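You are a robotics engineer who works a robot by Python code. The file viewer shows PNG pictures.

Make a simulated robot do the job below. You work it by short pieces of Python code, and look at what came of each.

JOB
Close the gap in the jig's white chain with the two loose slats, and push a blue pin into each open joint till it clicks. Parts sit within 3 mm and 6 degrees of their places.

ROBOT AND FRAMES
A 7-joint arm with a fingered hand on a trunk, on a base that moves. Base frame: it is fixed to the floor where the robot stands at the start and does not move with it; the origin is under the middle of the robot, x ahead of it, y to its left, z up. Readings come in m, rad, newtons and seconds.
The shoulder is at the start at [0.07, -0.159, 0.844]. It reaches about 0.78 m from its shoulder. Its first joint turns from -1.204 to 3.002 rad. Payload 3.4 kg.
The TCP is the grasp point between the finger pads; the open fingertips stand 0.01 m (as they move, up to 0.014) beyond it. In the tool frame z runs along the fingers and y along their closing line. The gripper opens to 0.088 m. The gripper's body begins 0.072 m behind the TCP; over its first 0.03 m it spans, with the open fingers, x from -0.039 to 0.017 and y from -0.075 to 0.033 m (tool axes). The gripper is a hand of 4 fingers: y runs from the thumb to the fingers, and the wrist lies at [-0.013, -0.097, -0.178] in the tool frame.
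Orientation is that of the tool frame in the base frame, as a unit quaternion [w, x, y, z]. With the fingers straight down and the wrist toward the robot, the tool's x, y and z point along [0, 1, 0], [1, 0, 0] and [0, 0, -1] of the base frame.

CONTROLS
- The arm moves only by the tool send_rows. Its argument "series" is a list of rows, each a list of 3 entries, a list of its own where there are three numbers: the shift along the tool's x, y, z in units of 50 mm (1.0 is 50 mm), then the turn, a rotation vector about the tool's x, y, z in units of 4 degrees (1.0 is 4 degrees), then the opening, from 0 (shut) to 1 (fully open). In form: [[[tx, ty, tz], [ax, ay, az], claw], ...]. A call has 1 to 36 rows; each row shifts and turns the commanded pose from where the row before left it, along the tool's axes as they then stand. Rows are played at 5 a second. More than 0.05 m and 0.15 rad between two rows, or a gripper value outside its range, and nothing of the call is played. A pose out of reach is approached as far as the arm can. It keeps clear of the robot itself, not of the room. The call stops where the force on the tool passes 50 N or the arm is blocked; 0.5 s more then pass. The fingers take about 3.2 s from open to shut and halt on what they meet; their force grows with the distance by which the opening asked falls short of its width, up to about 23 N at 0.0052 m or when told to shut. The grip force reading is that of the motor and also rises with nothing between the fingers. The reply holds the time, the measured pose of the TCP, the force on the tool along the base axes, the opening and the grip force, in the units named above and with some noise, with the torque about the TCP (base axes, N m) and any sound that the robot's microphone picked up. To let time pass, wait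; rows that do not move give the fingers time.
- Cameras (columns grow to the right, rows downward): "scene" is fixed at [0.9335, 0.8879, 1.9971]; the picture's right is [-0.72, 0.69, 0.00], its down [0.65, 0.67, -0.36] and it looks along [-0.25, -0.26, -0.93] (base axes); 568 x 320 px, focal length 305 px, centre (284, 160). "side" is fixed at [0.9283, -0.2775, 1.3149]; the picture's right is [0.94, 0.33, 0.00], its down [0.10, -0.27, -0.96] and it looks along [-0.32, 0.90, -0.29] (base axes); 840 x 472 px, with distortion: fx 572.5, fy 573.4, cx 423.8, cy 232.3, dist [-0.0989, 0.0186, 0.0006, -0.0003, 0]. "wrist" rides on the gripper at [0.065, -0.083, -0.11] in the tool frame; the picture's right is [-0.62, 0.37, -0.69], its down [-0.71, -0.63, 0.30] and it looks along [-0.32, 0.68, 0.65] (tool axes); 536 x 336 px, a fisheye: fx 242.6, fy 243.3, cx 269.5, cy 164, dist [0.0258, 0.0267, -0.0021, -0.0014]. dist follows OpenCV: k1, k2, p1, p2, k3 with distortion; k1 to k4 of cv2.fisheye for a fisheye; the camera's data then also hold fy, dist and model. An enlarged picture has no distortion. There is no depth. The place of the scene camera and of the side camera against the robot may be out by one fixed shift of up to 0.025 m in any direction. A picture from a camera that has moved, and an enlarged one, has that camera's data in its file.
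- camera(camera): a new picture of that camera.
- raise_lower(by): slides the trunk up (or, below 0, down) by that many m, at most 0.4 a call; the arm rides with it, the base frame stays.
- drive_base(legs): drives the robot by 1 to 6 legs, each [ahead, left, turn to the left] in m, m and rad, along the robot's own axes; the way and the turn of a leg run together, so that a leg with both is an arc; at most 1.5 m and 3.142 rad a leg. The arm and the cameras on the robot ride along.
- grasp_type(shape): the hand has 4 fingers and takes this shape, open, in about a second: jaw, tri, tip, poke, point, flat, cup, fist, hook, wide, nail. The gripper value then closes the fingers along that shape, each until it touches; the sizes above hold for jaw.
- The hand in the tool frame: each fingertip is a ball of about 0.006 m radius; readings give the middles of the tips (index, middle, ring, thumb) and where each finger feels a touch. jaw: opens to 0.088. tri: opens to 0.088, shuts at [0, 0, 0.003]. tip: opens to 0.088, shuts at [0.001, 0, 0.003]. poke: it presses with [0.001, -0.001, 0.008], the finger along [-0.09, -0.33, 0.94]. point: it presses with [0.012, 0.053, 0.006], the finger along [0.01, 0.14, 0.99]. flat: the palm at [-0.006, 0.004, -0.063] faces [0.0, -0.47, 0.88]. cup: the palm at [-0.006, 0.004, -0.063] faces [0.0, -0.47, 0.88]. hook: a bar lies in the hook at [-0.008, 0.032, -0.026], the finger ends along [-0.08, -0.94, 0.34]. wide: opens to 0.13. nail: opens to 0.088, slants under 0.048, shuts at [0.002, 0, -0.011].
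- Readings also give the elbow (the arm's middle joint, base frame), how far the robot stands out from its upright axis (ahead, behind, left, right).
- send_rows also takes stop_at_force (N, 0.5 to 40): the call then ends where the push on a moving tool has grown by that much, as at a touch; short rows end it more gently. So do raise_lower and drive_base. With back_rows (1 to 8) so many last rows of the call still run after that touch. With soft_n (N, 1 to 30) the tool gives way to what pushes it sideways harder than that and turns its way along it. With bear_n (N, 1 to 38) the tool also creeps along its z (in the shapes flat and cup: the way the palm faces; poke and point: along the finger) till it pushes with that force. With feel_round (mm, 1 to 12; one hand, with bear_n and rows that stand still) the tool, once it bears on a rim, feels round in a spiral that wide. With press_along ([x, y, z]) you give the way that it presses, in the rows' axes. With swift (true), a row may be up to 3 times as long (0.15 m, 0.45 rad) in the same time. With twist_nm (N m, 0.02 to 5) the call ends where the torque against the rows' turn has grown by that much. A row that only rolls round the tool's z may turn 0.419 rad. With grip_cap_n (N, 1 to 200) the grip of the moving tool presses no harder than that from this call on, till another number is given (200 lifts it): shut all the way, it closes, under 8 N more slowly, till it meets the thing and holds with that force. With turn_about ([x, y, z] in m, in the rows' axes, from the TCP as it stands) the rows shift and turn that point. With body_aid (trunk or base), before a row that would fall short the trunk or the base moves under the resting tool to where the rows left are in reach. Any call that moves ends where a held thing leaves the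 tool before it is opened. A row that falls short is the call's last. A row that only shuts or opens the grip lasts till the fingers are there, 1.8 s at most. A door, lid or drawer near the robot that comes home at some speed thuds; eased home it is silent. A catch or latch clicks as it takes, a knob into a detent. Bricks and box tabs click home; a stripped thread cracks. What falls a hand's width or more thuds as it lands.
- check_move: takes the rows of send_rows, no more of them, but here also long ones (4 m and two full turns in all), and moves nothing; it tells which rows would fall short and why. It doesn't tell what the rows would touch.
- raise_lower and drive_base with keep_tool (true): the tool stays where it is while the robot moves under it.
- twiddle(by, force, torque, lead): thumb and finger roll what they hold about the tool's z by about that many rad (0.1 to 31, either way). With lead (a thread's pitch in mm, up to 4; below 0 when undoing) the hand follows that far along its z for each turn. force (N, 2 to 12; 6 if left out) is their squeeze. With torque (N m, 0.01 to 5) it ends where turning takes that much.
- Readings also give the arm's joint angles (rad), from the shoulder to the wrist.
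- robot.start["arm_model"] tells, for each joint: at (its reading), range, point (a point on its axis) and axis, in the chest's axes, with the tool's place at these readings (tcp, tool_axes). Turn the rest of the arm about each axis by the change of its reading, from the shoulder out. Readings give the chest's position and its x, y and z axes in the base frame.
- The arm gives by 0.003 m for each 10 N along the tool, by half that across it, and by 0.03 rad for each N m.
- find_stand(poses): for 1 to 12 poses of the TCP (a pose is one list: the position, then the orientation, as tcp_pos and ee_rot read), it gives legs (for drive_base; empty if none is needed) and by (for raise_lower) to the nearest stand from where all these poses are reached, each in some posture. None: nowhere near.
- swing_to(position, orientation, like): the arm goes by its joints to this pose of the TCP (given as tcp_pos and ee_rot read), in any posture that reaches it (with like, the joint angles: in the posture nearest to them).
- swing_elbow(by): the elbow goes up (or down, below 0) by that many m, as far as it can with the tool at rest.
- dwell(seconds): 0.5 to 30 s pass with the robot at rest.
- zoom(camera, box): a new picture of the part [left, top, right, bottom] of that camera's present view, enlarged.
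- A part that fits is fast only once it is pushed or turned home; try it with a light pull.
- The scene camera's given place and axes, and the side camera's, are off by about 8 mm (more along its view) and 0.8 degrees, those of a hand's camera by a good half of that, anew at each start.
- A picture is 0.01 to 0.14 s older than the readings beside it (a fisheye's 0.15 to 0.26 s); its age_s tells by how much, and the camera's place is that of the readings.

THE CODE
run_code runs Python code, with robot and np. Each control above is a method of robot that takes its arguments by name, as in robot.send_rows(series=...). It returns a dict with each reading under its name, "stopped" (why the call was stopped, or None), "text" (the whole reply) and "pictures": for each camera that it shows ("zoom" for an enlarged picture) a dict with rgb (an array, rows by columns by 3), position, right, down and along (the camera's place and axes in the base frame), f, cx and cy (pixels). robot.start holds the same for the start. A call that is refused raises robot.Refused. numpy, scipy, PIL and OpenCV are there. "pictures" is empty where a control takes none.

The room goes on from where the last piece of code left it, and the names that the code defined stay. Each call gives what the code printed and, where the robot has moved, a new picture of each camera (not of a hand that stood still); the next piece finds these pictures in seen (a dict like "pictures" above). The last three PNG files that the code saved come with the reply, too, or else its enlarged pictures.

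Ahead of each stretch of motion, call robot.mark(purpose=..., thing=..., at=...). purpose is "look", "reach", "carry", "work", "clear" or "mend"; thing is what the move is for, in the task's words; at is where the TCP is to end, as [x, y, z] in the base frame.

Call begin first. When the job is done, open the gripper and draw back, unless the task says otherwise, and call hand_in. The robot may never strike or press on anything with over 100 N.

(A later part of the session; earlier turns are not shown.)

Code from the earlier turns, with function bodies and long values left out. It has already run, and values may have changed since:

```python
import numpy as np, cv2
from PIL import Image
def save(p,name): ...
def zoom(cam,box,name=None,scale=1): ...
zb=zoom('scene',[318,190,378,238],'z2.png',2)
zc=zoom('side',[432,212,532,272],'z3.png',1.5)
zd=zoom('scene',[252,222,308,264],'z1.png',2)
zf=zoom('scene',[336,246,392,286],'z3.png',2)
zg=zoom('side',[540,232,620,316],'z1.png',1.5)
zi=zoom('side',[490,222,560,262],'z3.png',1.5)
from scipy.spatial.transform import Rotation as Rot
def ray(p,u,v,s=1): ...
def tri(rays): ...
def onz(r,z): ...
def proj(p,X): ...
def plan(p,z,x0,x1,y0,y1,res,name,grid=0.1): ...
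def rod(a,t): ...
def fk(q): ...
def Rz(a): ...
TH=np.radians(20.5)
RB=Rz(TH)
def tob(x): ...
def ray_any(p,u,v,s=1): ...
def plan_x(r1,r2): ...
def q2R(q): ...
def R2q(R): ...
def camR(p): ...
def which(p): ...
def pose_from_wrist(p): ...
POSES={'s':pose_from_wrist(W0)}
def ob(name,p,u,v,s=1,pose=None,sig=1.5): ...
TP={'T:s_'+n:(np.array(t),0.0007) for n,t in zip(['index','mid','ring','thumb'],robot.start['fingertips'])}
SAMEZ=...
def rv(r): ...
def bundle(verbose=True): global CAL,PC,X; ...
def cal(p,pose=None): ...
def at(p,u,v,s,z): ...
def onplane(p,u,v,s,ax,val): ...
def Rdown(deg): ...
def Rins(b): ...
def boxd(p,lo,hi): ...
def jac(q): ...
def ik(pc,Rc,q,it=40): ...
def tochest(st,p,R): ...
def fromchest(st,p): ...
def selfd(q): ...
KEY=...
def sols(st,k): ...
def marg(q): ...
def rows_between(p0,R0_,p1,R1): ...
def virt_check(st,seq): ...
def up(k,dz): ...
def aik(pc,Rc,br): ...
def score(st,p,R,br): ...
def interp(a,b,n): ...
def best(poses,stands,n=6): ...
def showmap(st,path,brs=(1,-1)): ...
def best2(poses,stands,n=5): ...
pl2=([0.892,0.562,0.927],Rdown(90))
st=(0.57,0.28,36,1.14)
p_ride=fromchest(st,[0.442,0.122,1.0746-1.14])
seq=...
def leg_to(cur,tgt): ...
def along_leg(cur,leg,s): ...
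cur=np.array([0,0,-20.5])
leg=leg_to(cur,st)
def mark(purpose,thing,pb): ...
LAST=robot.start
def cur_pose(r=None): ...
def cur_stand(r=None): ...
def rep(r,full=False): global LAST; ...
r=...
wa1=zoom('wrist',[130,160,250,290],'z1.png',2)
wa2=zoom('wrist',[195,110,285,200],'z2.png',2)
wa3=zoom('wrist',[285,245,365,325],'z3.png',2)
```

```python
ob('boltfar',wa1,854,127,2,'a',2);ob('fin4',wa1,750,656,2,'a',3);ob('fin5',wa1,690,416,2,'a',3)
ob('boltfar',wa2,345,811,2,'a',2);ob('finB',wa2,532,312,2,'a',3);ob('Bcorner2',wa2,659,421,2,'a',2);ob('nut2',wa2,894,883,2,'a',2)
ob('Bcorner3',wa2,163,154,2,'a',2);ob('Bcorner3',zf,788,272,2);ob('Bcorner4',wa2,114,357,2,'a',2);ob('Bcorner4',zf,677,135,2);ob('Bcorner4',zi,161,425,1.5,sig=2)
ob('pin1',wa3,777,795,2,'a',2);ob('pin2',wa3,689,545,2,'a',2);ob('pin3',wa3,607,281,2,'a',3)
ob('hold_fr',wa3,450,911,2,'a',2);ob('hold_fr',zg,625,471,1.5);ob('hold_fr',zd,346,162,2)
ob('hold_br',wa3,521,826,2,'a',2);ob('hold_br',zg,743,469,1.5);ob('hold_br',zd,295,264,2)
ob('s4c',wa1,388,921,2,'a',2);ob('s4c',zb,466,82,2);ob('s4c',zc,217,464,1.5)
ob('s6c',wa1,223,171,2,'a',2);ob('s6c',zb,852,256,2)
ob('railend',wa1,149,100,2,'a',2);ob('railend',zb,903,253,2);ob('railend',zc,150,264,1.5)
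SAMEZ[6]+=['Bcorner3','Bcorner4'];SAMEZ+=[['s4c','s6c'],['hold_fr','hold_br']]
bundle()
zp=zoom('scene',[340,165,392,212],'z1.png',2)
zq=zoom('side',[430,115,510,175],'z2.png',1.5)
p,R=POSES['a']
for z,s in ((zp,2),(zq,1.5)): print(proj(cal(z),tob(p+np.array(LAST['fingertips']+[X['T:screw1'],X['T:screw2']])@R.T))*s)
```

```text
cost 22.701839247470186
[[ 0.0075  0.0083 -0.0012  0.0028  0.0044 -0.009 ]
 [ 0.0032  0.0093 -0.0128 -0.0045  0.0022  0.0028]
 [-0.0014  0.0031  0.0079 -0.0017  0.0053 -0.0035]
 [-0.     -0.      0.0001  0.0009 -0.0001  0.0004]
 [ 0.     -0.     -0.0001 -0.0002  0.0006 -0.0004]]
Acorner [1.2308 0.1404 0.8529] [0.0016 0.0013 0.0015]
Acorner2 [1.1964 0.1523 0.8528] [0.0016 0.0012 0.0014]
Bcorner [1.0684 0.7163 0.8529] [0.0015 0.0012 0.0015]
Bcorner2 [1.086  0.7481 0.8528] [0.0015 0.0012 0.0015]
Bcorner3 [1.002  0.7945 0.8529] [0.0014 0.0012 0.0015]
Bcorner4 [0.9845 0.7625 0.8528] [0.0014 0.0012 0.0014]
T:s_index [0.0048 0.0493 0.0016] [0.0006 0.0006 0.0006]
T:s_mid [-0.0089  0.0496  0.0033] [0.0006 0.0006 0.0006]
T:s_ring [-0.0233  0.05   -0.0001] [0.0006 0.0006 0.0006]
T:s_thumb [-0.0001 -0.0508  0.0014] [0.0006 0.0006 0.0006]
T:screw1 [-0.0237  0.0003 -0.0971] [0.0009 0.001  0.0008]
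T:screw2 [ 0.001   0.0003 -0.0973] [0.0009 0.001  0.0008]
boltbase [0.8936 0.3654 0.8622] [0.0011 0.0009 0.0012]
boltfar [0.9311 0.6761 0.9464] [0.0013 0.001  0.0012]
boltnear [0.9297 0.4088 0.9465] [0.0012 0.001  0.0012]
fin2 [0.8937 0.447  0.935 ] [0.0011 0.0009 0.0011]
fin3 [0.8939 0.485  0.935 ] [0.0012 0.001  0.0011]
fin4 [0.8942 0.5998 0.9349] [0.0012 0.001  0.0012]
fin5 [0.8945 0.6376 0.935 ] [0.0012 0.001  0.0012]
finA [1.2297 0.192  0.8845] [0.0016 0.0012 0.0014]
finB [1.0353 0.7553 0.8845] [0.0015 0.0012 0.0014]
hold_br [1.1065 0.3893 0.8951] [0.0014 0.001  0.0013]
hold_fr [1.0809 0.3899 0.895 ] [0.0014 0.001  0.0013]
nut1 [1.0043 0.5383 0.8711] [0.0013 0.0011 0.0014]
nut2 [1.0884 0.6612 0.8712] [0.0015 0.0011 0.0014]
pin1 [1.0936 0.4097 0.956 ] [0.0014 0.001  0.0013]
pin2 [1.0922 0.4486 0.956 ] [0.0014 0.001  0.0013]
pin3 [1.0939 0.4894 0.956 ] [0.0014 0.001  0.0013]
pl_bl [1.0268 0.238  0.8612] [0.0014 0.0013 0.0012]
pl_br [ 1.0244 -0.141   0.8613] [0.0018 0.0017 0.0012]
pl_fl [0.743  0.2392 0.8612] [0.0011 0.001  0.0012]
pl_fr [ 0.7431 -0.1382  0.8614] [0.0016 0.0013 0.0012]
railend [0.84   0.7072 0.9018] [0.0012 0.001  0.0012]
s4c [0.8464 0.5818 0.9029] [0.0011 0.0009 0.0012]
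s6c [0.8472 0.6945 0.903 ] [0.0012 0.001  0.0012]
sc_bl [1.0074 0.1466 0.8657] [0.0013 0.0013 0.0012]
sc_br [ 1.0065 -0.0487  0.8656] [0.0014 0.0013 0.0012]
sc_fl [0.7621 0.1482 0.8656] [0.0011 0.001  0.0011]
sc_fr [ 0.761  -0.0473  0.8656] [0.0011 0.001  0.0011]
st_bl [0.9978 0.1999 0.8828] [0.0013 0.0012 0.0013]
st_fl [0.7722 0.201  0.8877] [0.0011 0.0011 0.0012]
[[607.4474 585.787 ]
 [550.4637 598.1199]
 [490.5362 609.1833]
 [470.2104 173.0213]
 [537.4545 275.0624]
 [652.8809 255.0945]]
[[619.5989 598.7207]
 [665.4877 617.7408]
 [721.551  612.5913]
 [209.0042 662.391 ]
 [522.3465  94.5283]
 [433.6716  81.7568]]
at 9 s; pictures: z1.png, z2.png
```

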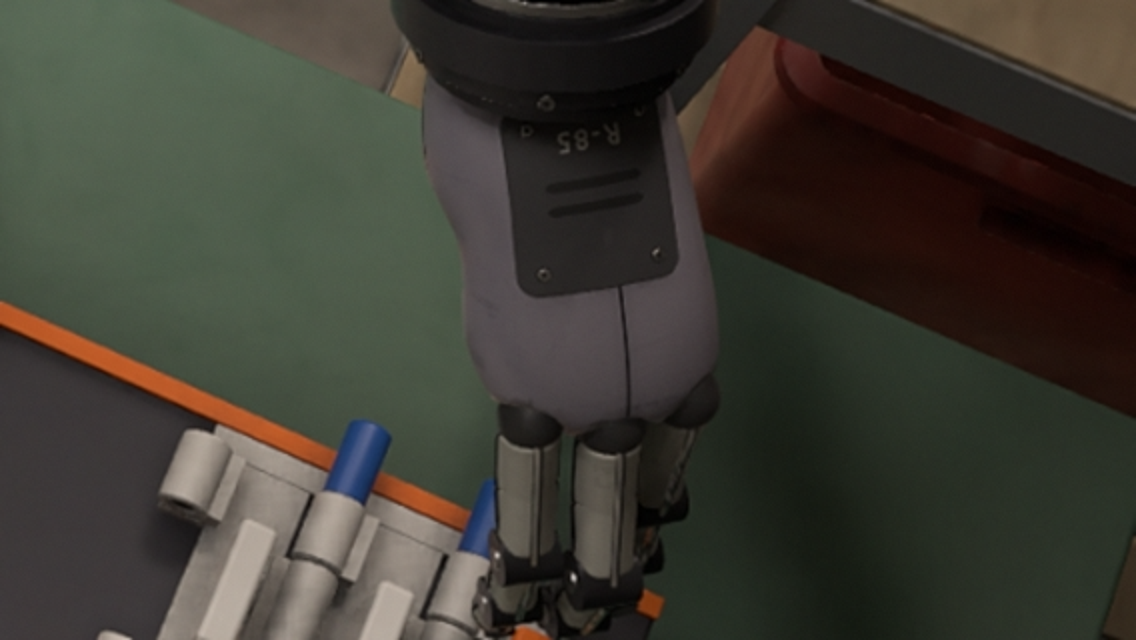

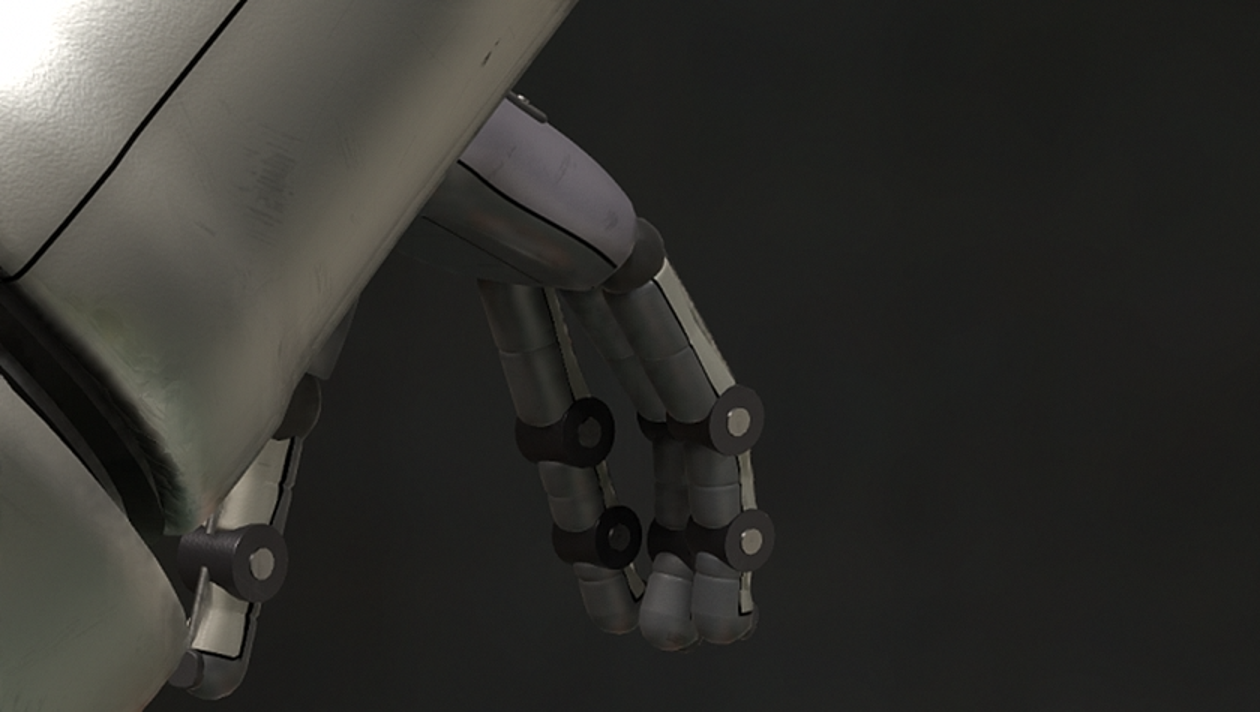

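```python
ob('T:screw1',zp,544,274,2,'a',2);ob('T:screw2',zp,657,253,2,'a',2);ob('T:screw1',zq,523,98,1.5,'a',3)
ob('T:s_index',zq,613,602,1.5,'a',6);ob('T:s_mid',zq,669,620,1.5,'a',6);ob('T:s_ring',zq,723,614,1.5,'a',6);ob('T:s_thumb',zq,211,664,1.5,'a',6)
bundle(False)
XB={k:tob(v) for k,v in X.items() if not k.startswith('T:')}
cB=np.array([XB[k] for k in ('Bcorner','Bcorner2','Bcorner3','Bcorner4')]);l=cB[2]+cB[3]-cB[0]-cB[1]
yawB=np.degrees(np.arctan2(l[1],l[0]))-90;pB=cB.mean(0);print(pB,yawB,XB['finB'])
from scipy.interpolate import BSpline
def tool_now():
    w=robot.camera(camera='wrist')['pictures']['wrist'];p,R=pose_from_wrist(w);return tob(p),RB.T@R
GRIP=1.0
def make_path(p0,R0_,ctrl,R1,g0,g1,vmax=0.035,wmax=0.11,rot=(0,1),gr=(0,1),nmin=2):
    C=np.array([p0]+[np.array(c,float) for c in ctrl]);k=min(len(C)-1,2)
    kn=np.concatenate([np.zeros(k),np.linspace(0,1,len(C)-k+1),np.ones(k)])
    D=BSpline(kn,C,k)(np.linspace(0,1,400));s=np.concatenate([[0],np.cumsum(np.linalg.norm(np.diff(D,axis=0),axis=1))])+np.linspace(0,1e-9,400);f=s/s[-1]
    rvv=Rot.from_matrix(R1@R0_.T).as_rotvec();x=np.clip((f-rot[0])/(rot[1]-rot[0]),0,1);fr=x if rot==(0,1) else x*x*(3-2*x)
    cost=np.concatenate([[0],np.cumsum(np.maximum(np.diff(s)/vmax,np.diff(fr)*np.linalg.norm(rvv)/wmax))])
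    n=nmin
    while True:
        w=np.minimum(1,np.minimum(np.arange(1,n+1),np.arange(n,0,-1))/3.)
        if cost[-1]*w.max()/w.sum()<=1: break
        n+=1
    cs=np.cumsum(w)/w.sum()*cost[-1];out=[]
    for i,c in enumerate(cs):
        p=np.array([np.interp(c,cost,D[:,j]) for j in range(3)]);R=rv(rvv*np.interp(c,cost,fr))@R0_
        out.append((p,R,float(g0+(g1-g0)*np.clip(((i+1)/n-gr[0])/(gr[1]-gr[0]),0,1))))
    return out
def to_rows(p,R,path):
    rows=[]
    for pp,RR,g in path: rows.append(rows_between(p,R,pp,RR)+[float(np.clip(g,0,1))]);p,R=pp,RR
    return rows
def go(ctrl,R1=None,g=None,check=False,extra=[],pre=[],send={},**kw):
    global GRIP
    p,R=tool_now();R1=R if R1 is None else R1;g=GRIP if g is None else g
    path=make_path(p,R,ctrl,R1,pre[-1][2] if pre else GRIP,g,**kw);rows=pre+to_rows(p,R,path)+extra
    c=robot.check_move(series=rows)
    if check or 'would fall short' in c: print(len(rows),c['text'].split('\n')[0]);return path
    r=rep(robot.send_rows(series=rows,**send));GRIP=rows[-1][2]
    p,R=tool_now();print('  rows',len(rows),'now',p,'err mm',((p-ctrl[-1])*1000).round(1),'deg',np.degrees(Rot.from_matrix(R@R1.T).as_rotvec()).round(2))
    return r
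tgt=np.array([pB[0],pB[1],0.906])
mark('reach','far loose slat',tgt)
rep(robot.grasp_type(shape='tri'))
r=go([[pB[0],pB[1],1.04],tgt],Rdown(yawB),g=0.27,gr=(0,0.8))
```

```text
[1.0351 0.7549 0.8534] 61.0891568870251 [1.0352 0.7549 0.8851]
t 9.7 stopped None p [0.861  0.6299 1.0755] F [ 0.2 -0.2  0.7] T [0.   0.01 0.02] w 0.0867 g 0.1
  y [ 0.8186  0.5744 -0.0006] z [-0.0016  0.0012 -1.    ] q [2.342, 0.129, 1.225, 1.803, 1.621, 1.223, -1.497] elb [0.89 0.3  1.33] st [ 0.567  0.279 34.962  1.137]
  tips [[0.0059, 0.0498, 0.0018], [-0.007, 0.0497, 0.0029], [-0.0205, -0.0059, -0.0427], [-0.0004, -0.0506, 0.0013]] {}
t 13.2 stopped None p [1.0353 0.7536 0.9082] F [0.2 0.6 0. ] T [ 0.01 -0.   -0.03] w 0.0245 g 0.1
  y [0.4881 0.8728 0.0023] z [ 0.0045  0.0001 -1.    ] q [1.632, -0.07, 1.169, 0.759, 1.616, 0.744, -2.66] elb [0.92 0.38 1.15] st [ 0.567  0.279 34.962  1.137]
  tips [[0.0073, 0.0176, 0.0038], [-0.0085, 0.018, 0.0028], [-0.0208, -0.006, -0.0458], [0.0001, -0.0191, 0.0017]] {"joints allow a turn about the tool's z of": [0.698, -0.175]}
  rows 11 now [1.035  0.7536 0.909 ] err mm [-0.1 -1.3  3. ] deg [-0.15 -0.35 -0.22]
at 13 s; pictures: scene, wrist, side
```

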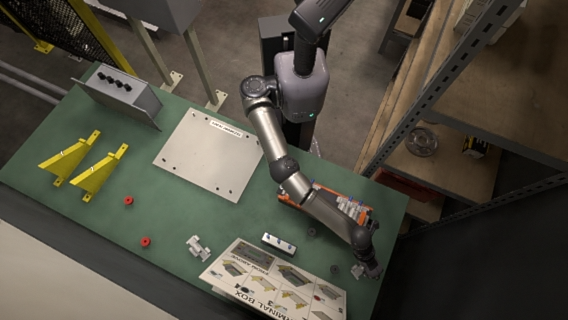

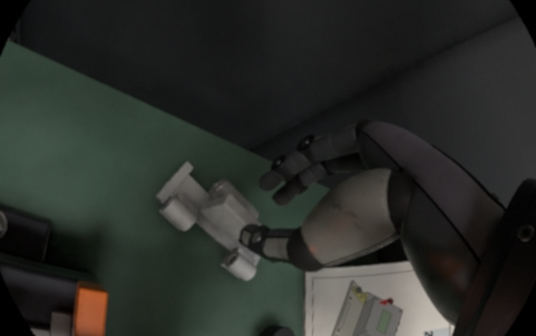

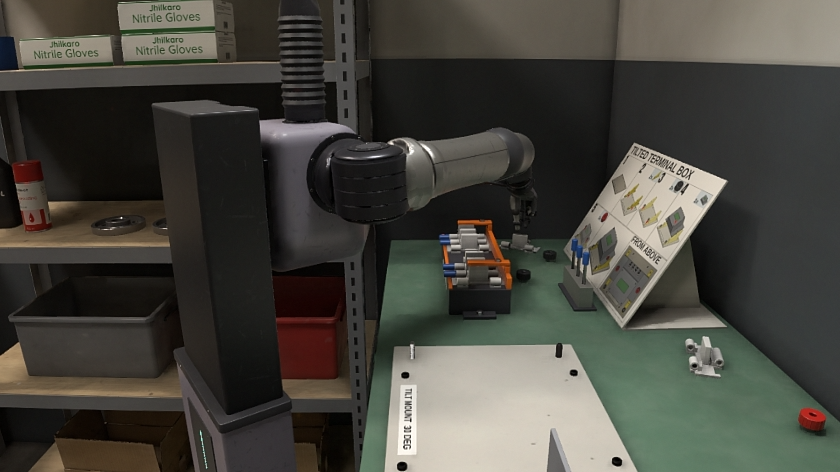

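```python
def rect(x0,x1,y0,y1,z): return np.array([[x0,y0,z],[x1,y0,z],[x1,y1,z],[x0,y1,z],[x0,y0,z]])/1000
def circ(x,y,z,r): a=np.linspace(0,2*np.pi,25);return np.stack([np.full(25,x),y+r*np.cos(a),z+r*np.sin(a)],1)/1000
SLAT=[rect(-48,-41,-18.3,18.3,0),rect(41,48,-18.3,18.3,0),rect(-18,18,-4,4,32)]+[circ(x,-19.05,7.5,7.5) for x in(-40,-20,20,40)]+[circ(x,19.05,7.5,7.5) for x in(-19,19)]
def overlay(p,lines,name,s=2,pts=[],col=(0,255,0)):
    im=np.array(Image.fromarray(p['rgb']).resize((int(p['rgb'].shape[1]*s),int(p['rgb'].shape[0]*s)),Image.BICUBIC));c=cal(p)
    im=(255*(im/255.)**0.75).astype(np.uint8)
    for L in lines: cv2.polylines(im,[np.round((proj(c,L)*s-0.5)*16).astype(np.int32)],False,col,1,cv2.LINE_AA,4)
    for q in pts:
        u=np.round((proj(c,q)[0]*s-0.5)*16).astype(int);cv2.circle(im,tuple(map(int,u)),40,(255,0,0),-1,cv2.LINE_AA,4)
    Image.fromarray(im).save(name)
def slat_lines(p,R): return [L@R.T+p for L in SLAT]
def zoom_at(cam,pb,half,name=None,s=2):
    full=robot.camera(camera=cam)['pictures'][cam];u,v=proj(cal(full),pb)[0];H,W=full['rgb'].shape[:2]
    hv=half if cam=='wrist' else half*H/W
    return zoom(cam,[max(0,u-half),max(0,v-hv),min(W,u+half),min(H,v+hv)],name,s)
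wb=zoom_at('wrist',pB+[0,0,0.008],62);POSES['b']=pose_from_wrist(wb)
overlay(wb,slat_lines(pB,Rz(np.radians(yawB-90))),'z1.png')
for n in ('Bcorner3','Bcorner4','finB'): print(n,proj(cal(wb),XB[n])*2)
p,R=tool_now()
sb=zoom_at('side',pB+[0,0,0.04],60);overlay(sb,[],'z2.png',1.5,pts=list(p+np.array(LAST['fingertips'])@R.T))
```

```text
Bcorner3 [[288.3744  25.4724]]
Bcorner4 [[ 17.9217 300.5951]]
finB [[739.028 440.99 ]]
at 13 s; pictures: z1.png, z2.png
```

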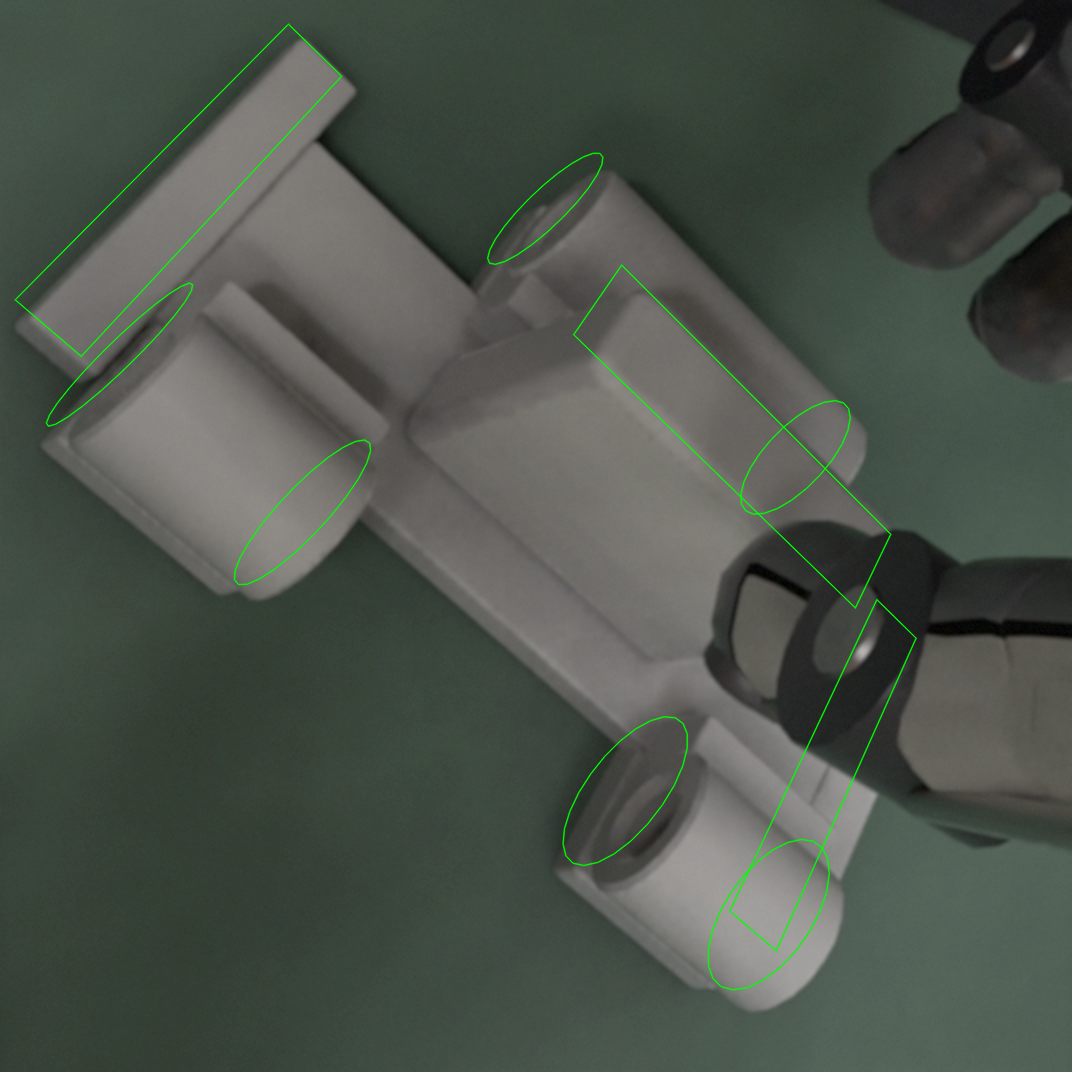

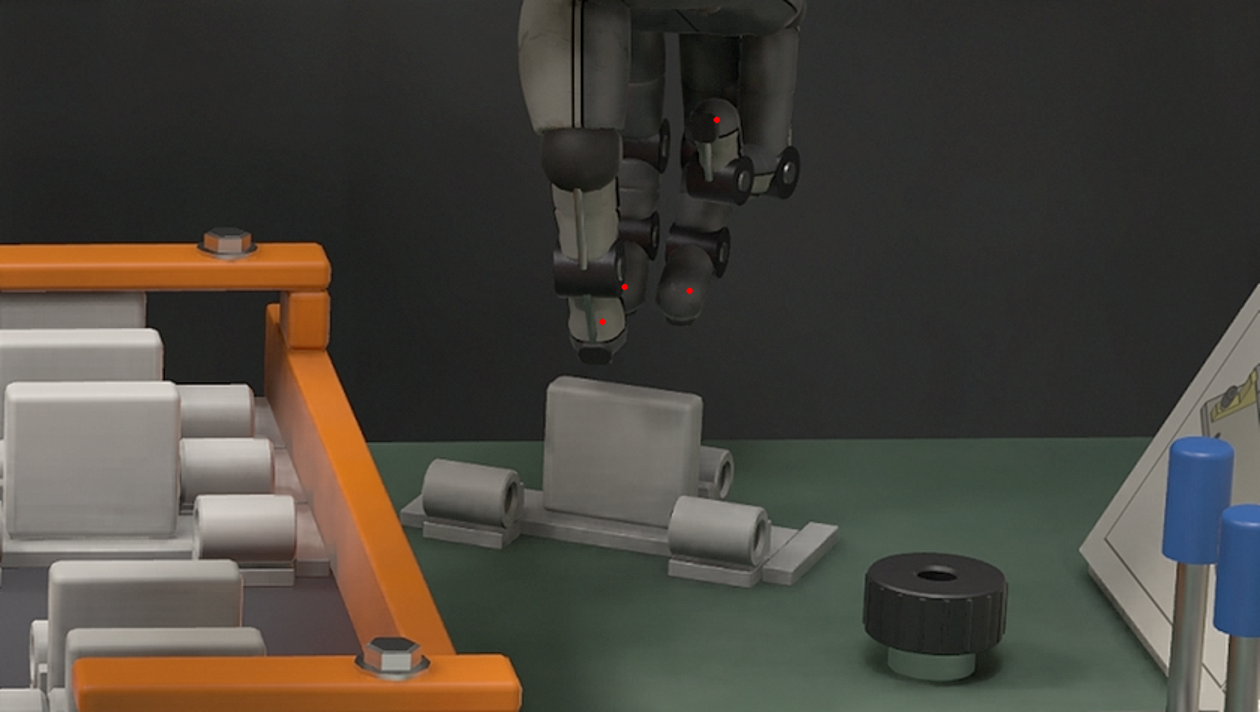

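```python
print(tool_now()[0],tob(POSES['b'][0]),wb['age_s'])
ob('Bcorner3',wb,302,39,2,'b',2);ob('Bcorner4',wb,30,316,2,'b',3);ob('finB',wb,757,461,2,'b',6)
ob('T:b_thumb',sb,596,323,1.5,'b',4);ob('T:b_mid',sb,684,292,1.5,'b',4);ob('T:b_ring',sb,714,122,1.5,'b',4)
ob('T:b_index',wb,945,193,2,'b',6)
for n,t in zip(['index','mid','ring','thumb'],LAST['fingertips']): TP['T:b_'+n]=(np.array(t),0.0007)
bundle()
wb2=zoom_at('wrist',pB+[0,0,0.008],62)
XB={k:tob(v) for k,v in X.items() if not k.startswith('T:')}
cB=np.array([XB[k] for k in ('Bcorner','Bcorner2','Bcorner3','Bcorner4')]);l=cB[2]+cB[3]-cB[0]-cB[1]
yawB=np.degrees(np.arctan2(l[1],l[0]))-90;pB=cB.mean(0);print(pB,yawB,XB['finB'])
overlay(wb2,slat_lines(pB,Rz(np.radians(yawB-90))),'z1.png')
```

```text
[1.035  0.7536 0.909 ] [1.035  0.7536 0.909 ] 0.18
cost 29.738438889168386
[[ 0.0087  0.0073 -0.0024  0.0028  0.0052 -0.0103]
 [ 0.0015  0.0095 -0.013  -0.004   0.0013  0.0015]
 [-0.0012  0.0029  0.0085 -0.0033  0.0041 -0.0023]
 [ 0.0005 -0.0003  0.0001  0.0003 -0.001  -0.0003]
 [-0.0004  0.0002 -0.0002  0.0001  0.0002  0.0001]
 [-0.0001  0.      0.      0.0007  0.0006  0.0002]]
Acorner [1.2302 0.1399 0.8538] [0.001  0.001  0.0007]
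Acorner2 [1.1958 0.1519 0.8537] [0.0009 0.001  0.0007]
Bcorner [1.0687 0.7151 0.8538] [0.0007 0.0009 0.0007]
Bcorner2 [1.0864 0.7468 0.8538] [0.0007 0.0008 0.0007]
Bcorner3 [1.0027 0.7931 0.8538] [0.0006 0.0008 0.0007]
Bcorner4 [0.9851 0.7613 0.8537] [0.0006 0.0007 0.0007]
T:b_index [0.0068 0.0181 0.003 ] [0.0006 0.0006 0.0007]
T:b_mid [-0.0084  0.018   0.0029] [0.0006 0.0007 0.0006]
T:b_ring [-0.0209 -0.006  -0.0457] [0.0006 0.0007 0.0006]
T:b_thumb [ 0.0002 -0.0192  0.0018] [0.0006 0.0007 0.0006]
T:s_index [0.0049 0.0491 0.0018] [0.0006 0.0006 0.0005]
T:s_mid [-0.0089  0.0496  0.0034] [0.0006 0.0006 0.0005]
T:s_ring [-0.0233  0.05   -0.    ] [0.0006 0.0006 0.0005]
T:s_thumb [-0.0001 -0.0507  0.0015] [0.0006 0.0006 0.0006]
T:screw1 [-0.0232  0.0004 -0.0968] [0.0006 0.0006 0.0006]
T:screw2 [ 0.0014  0.0002 -0.097 ] [0.0006 0.0007 0.0007]
boltbase [0.8937 0.365  0.8628] [0.0007 0.0008 0.0007]
boltfar [0.9314 0.6753 0.9468] [0.0006 0.0007 0.0006]
boltnear [0.9298 0.4083 0.947 ] [0.0007 0.0008 0.0006]
fin2 [0.8939 0.4465 0.9356] [0.0006 0.0008 0.0006]
fin3 [0.8941 0.4844 0.9356] [0.0006 0.0008 0.0006]
fin4 [0.8946 0.5991 0.9354] [0.0006 0.0007 0.0006]
fin5 [0.8949 0.6368 0.9355] [0.0006 0.0007 0.0006]
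finA [1.2292 0.1915 0.8854] [0.0009 0.001  0.0007]
finB [1.0358 0.754  0.8854] [0.0007 0.0008 0.0007]
hold_br [1.1063 0.3885 0.8959] [0.0007 0.0008 0.0007]
hold_fr [1.0808 0.3892 0.8958] [0.0007 0.0008 0.0007]
nut1 [1.0045 0.5375 0.8719] [0.0007 0.0008 0.0007]
nut2 [1.0887 0.6601 0.872 ] [0.0007 0.0008 0.0007]
pin1 [1.0935 0.4089 0.9567] [0.0007 0.0008 0.0007]
pin2 [1.0922 0.4478 0.9567] [0.0007 0.0008 0.0007]
pin3 [1.0939 0.4885 0.9567] [0.0007 0.0008 0.0007]
pl_bl [1.0266 0.2377 0.8618] [0.0009 0.0011 0.0008]
pl_br [ 1.0237 -0.1409  0.8619] [0.0015 0.0015 0.0008]
pl_fl [0.7431 0.239  0.8618] [0.0008 0.001  0.0008]
pl_fr [ 0.7427 -0.138   0.862 ] [0.0014 0.0011 0.0008]
railend [0.8406 0.7064 0.9023] [0.0006 0.0007 0.0007]
s4c [0.8469 0.5813 0.9034] [0.0006 0.0006 0.0006]
s6c [0.8478 0.6937 0.9035] [0.0006 0.0007 0.0007]
sc_bl [1.0071 0.1464 0.8663] [0.0009 0.0011 0.0007]
sc_br [ 1.006  -0.0487  0.8662] [0.001  0.0011 0.0007]
sc_fl [0.7621 0.1481 0.8662] [0.0008 0.0009 0.0007]
sc_fr [ 0.7607 -0.0472  0.8661] [0.0009 0.0009 0.0007]
st_bl [0.9976 0.1996 0.8835] [0.0009 0.0011 0.0009]
st_fl [0.7722 0.2009 0.8882] [0.0008 0.001  0.0009]
[1.0357 0.7541 0.8537] 61.05511429434682 [1.0358 0.754  0.8854]
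at 13 s; pictures: z1.png
```

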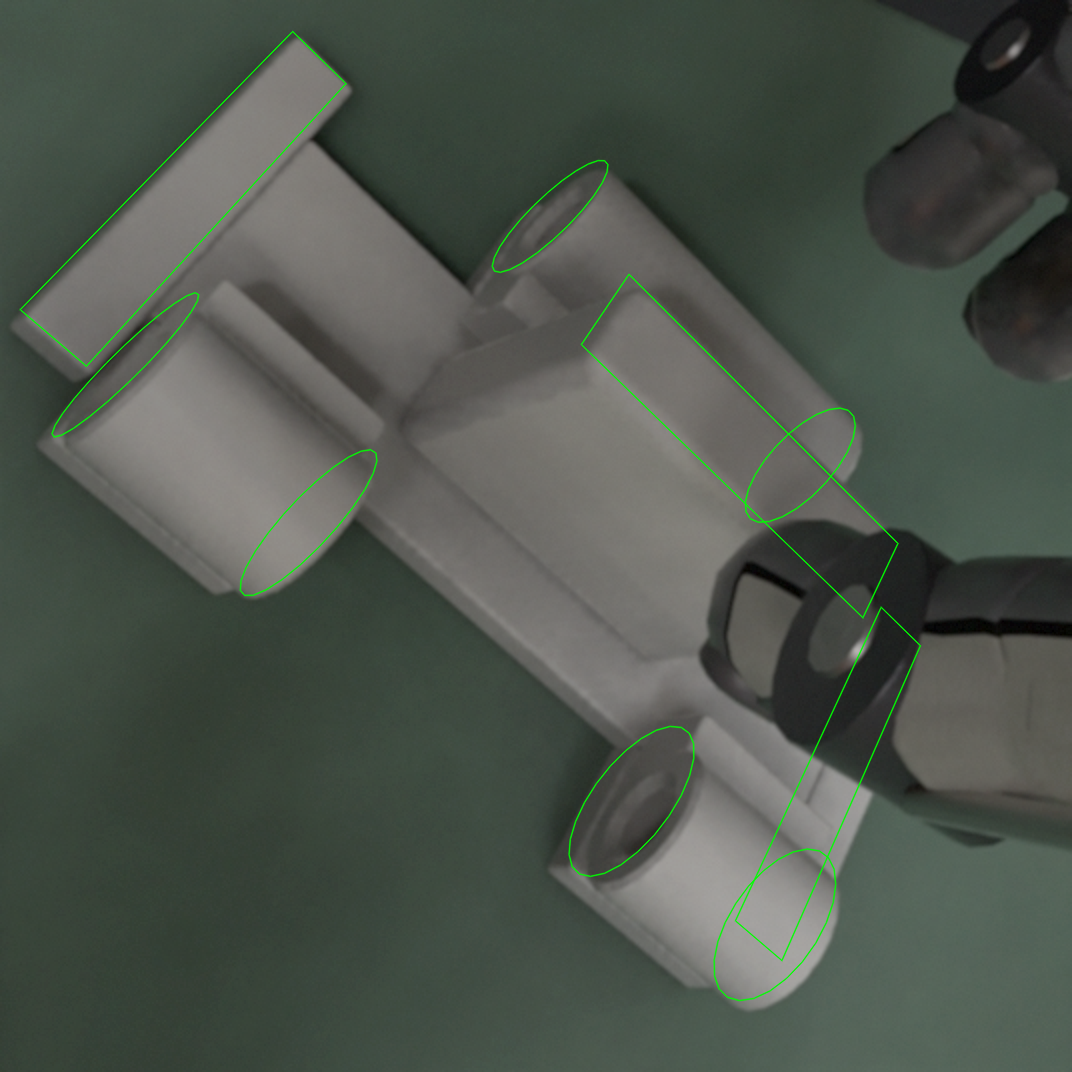

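```python
Rg=Rdown(yawB);tgt=np.array([pB[0]+0.0004,pB[1]-0.0002,0.882])+0.0006*Rg[:,1]
mark('reach','far loose slat',tgt)
r=go([tgt],Rg,vmax=0.012)
p,R=tool_now()
def still(g,n=1): return [[[0,0,0],[0,0,0],g]]*n
if abs(p[2]-0.882)<0.0035 and r['stopped'] is None:
    r=rep(robot.send_rows(series=still(0,2),grip_cap_n=14));GRIP=0
wb3=zoom_at('wrist',pB+[0,0,0.008],72)
overlay(wb3,slat_lines(pB,Rz(np.radians(yawB-90))),'z1.png')
p,R=tool_now();print(p)
sb=zoom_at('side',pB+[0,0,0.04],60);overlay(sb,slat_lines(pB,Rz(np.radians(yawB-90))),'z2.png',1.5,pts=list(p+np.array(LAST['fingertips'])@R.T))
```

```text
t 14.4 stopped None p [1.0352 0.7541 0.8825] F [0.  0.4 0.3] T [0.01 0.01 0.01] w 0.0245 g 0.0
  y [ 0.4881  0.8728 -0.0025] z [-0.0063  0.0007 -1.    ] q [1.569, -0.096, 1.169, 0.695, 1.616, 0.71, -2.69] elb [0.91 0.39 1.13] st [ 0.567  0.279 34.962  1.137]
  tips [[0.0073, 0.0176, 0.0038], [-0.0085, 0.018, 0.0028], [-0.0208, -0.006, -0.0458], [0.0001, -0.0191, 0.0017]] {"joints allow a turn about the tool's z of": [0.698, 0.0]}
  rows 4 now [1.0348 0.7559 0.8816] err mm [-1.6  1.5 -0.4] deg [ 0.16  0.44 -0.24]
t 16.4 stopped None p [1.0349 0.7543 0.8822] F [-0.4 -0.2  0.3] T [ 0.05 -0.01  0.02] w 0.0073 g 14.2
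  y [ 0.4881  0.8728 -0.0025] z [-0.0063  0.0007 -1.    ] q [1.569, -0.096, 1.168, 0.695, 1.616, 0.709, -2.69] elb [0.91 0.39 1.13] st [ 0.567  0.279 34.962  1.137]
  tips [[0.0066, 0.0095, 0.0032], [-0.007, 0.0089, 0.0027], [-0.0211, -0.0062, -0.0519], [0.0002, -0.0089, 0.0014]] {'mean force': [-0.16, 0.04, 0.11], 'touch': [[0.0065, 0.0046, 0.0027], [-0.0065, 0.0056, 0.0031], None, [-0.0002, -0.0051, 0.0024]], "joints allow a turn about the tool's z of": [0.698, 0.0]}
[1.0346 0.7559 0.8814]
at 16 s; pictures: scene, wrist, side, z1.png, z2.png
```

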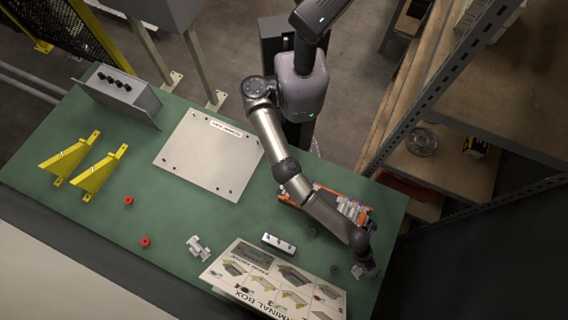

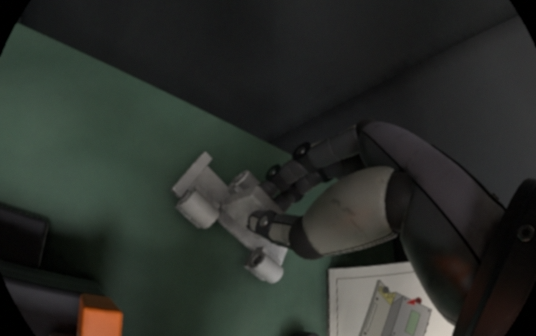

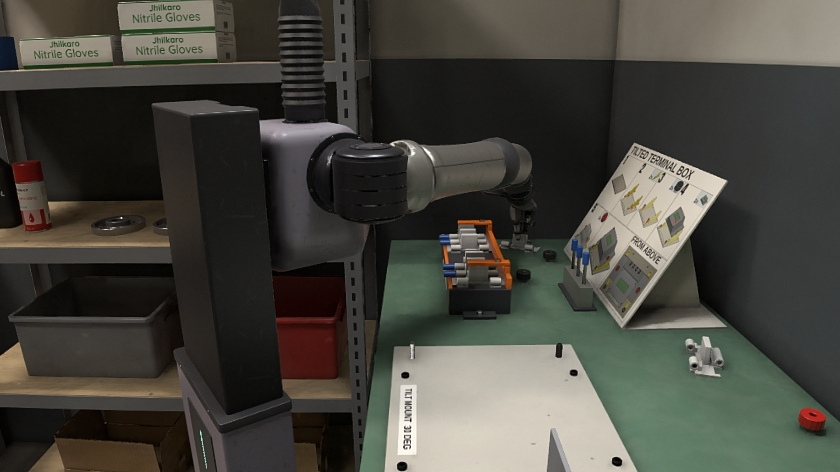

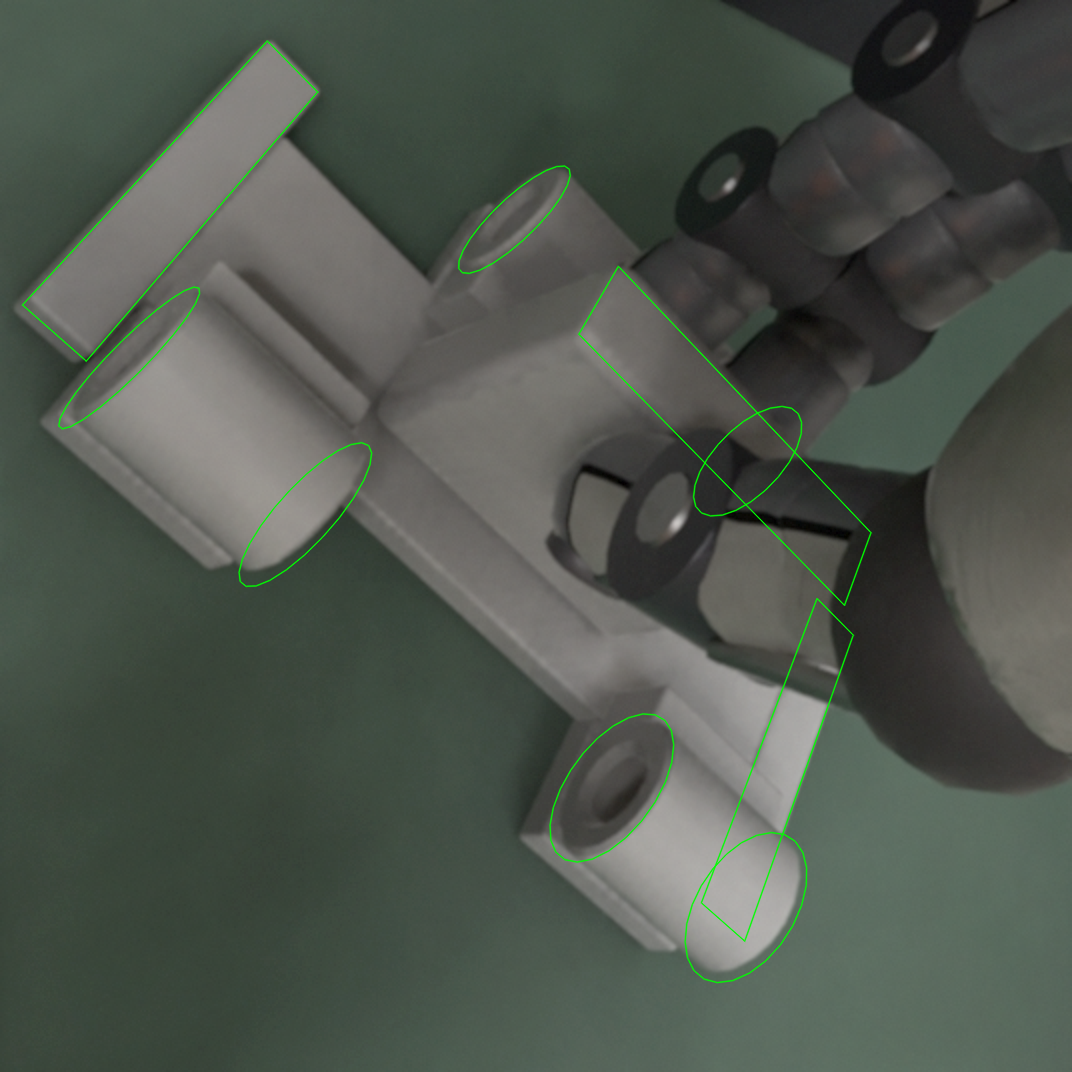

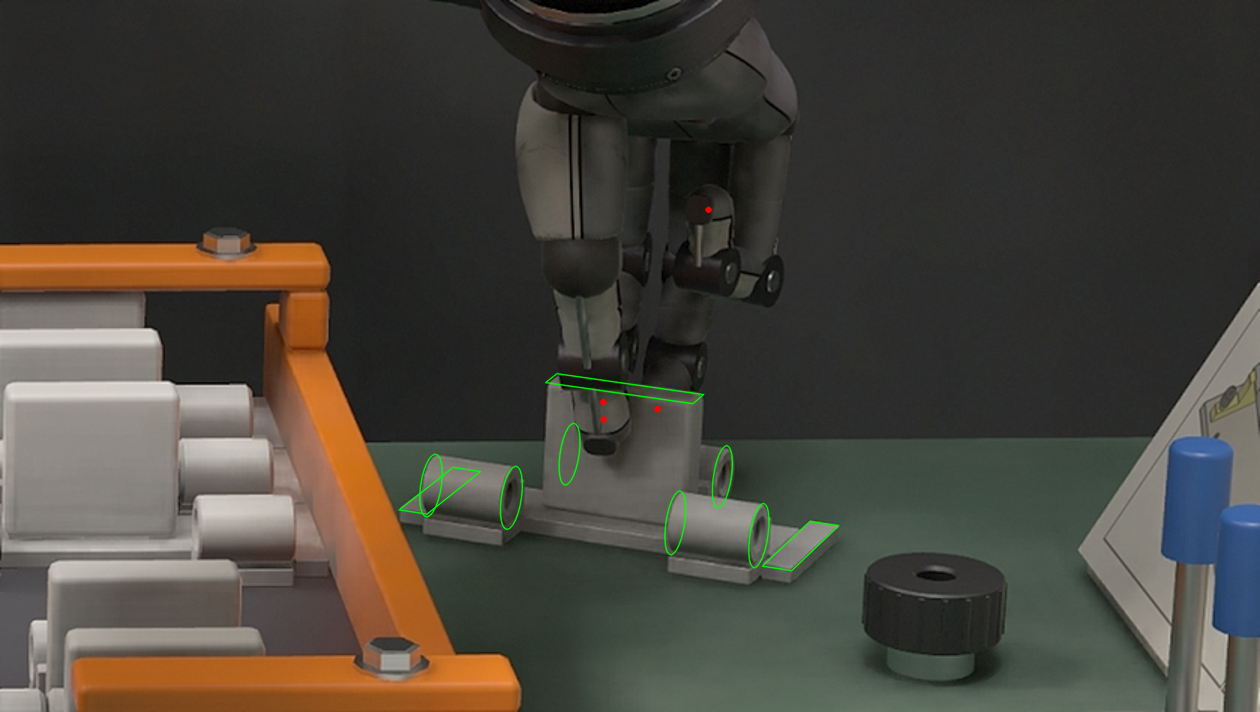

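```python
p,R=tool_now();Rs_=Rz(np.radians(yawB-90));HELD=(R.T@(pB-p),R.T@Rs_);print(HELD[0])
fins=np.array([XB[k] for k in ('fin2','fin3','fin4','fin5')]);idx=np.array([-2.5,-1.5,1.5,2.5])
J0=fins.mean(0);JD=idx@(fins-J0)/(idx@idx);J0[2]=0.9036;JD[2]=0;yawJ=np.degrees(np.arctan2(JD[1],JD[0]));RJ=Rz(np.radians(yawJ-90));print(J0,JD,yawJ)
def tool_for(ps,Rs_): R=Rs_@HELD[1].T;return ps-R@HELD[0],R
tgt,Rt=tool_for(J0+0.5*JD+[0,0,0.027],RJ)
mark('carry','far loose slat',tgt)
r=go([[p[0]-0.01,p[1]-0.005,1.03],[tgt[0],tgt[1],1.03],tgt],Rt,vmax=0.03,rot=(0.15,0.85))
def jig_lines(ks=(-1.5,1.5)): return sum([slat_lines(J0+k*JD,RJ) for k in ks],[])
def look_held(half=80):
    global wz,sz
    p,R=tool_now();ps=p+R@HELD[0];L=slat_lines(ps,R@HELD[1])+jig_lines()
    wz=zoom_at('wrist',ps+[-0.008,0,0],half);overlay(wz,L,'z1.png')
    sz=zoom_at('side',ps,42);overlay(sz,L,'z2.png',1.5)
    print('slat in jig frame',(RJ.T@(ps-J0)*1000).round(1),np.degrees(Rot.from_matrix(R@HELD[1]@RJ.T).as_rotvec()).round(2))
SLAT=[rect(-48,-41,-18.3,18.3,0),rect(41,48,-18.3,18.3,0),rect(-18,18,-4,4,31)]+[circ(x,-19.05,7.2,7) for x in(-40,-20,20,40)]+[circ(x,19.05,7.2,7) for x in(-19.4,19.4)]
look_held()
```

```text
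[-0.0021 -0.0011  0.0276]
[0.8944 0.5417 0.9036] [0.0002 0.0381 0.    ] 89.70535860561694
t 20.8 stopped None p [0.894  0.5633 0.9591] F [ 0.5  0.7 -0.2] T [-0.02  0.02  0.01] w 0.0072 g 14.0
  y [ 0.0038  1.     -0.0029] z [-0.0066 -0.0029 -1.    ] q [1.943, 0.66, 1.175, 2.093, 1.398, 0.714, -2.546] elb [0.99 0.19 1.21] st [ 0.567  0.279 34.962  1.137]
  tips [[0.0066, 0.0095, 0.0032], [-0.007, 0.0089, 0.0027], [-0.0212, -0.0037, -0.0545], [0.0002, -0.0089, 0.0014]] {'touch': [[0.0068, 0.0054, 0.0031], [-0.0068, 0.0048, 0.0015], None, [-0.0001, -0.0052, 0.0018]], "joints allow a turn about the tool's z of": [6.283, -0.175]}
  rows 15 now [0.8941 0.5624 0.9589] err mm [1.4 0.5 0.6] deg [-0.02 -0.07  0.25]
slat in jig frame [ 1.5 19.6 27.6] [-0.02 -0.07  0.25]
at 21 s; pictures: scene, wrist, side, z1.png, z2.png
```

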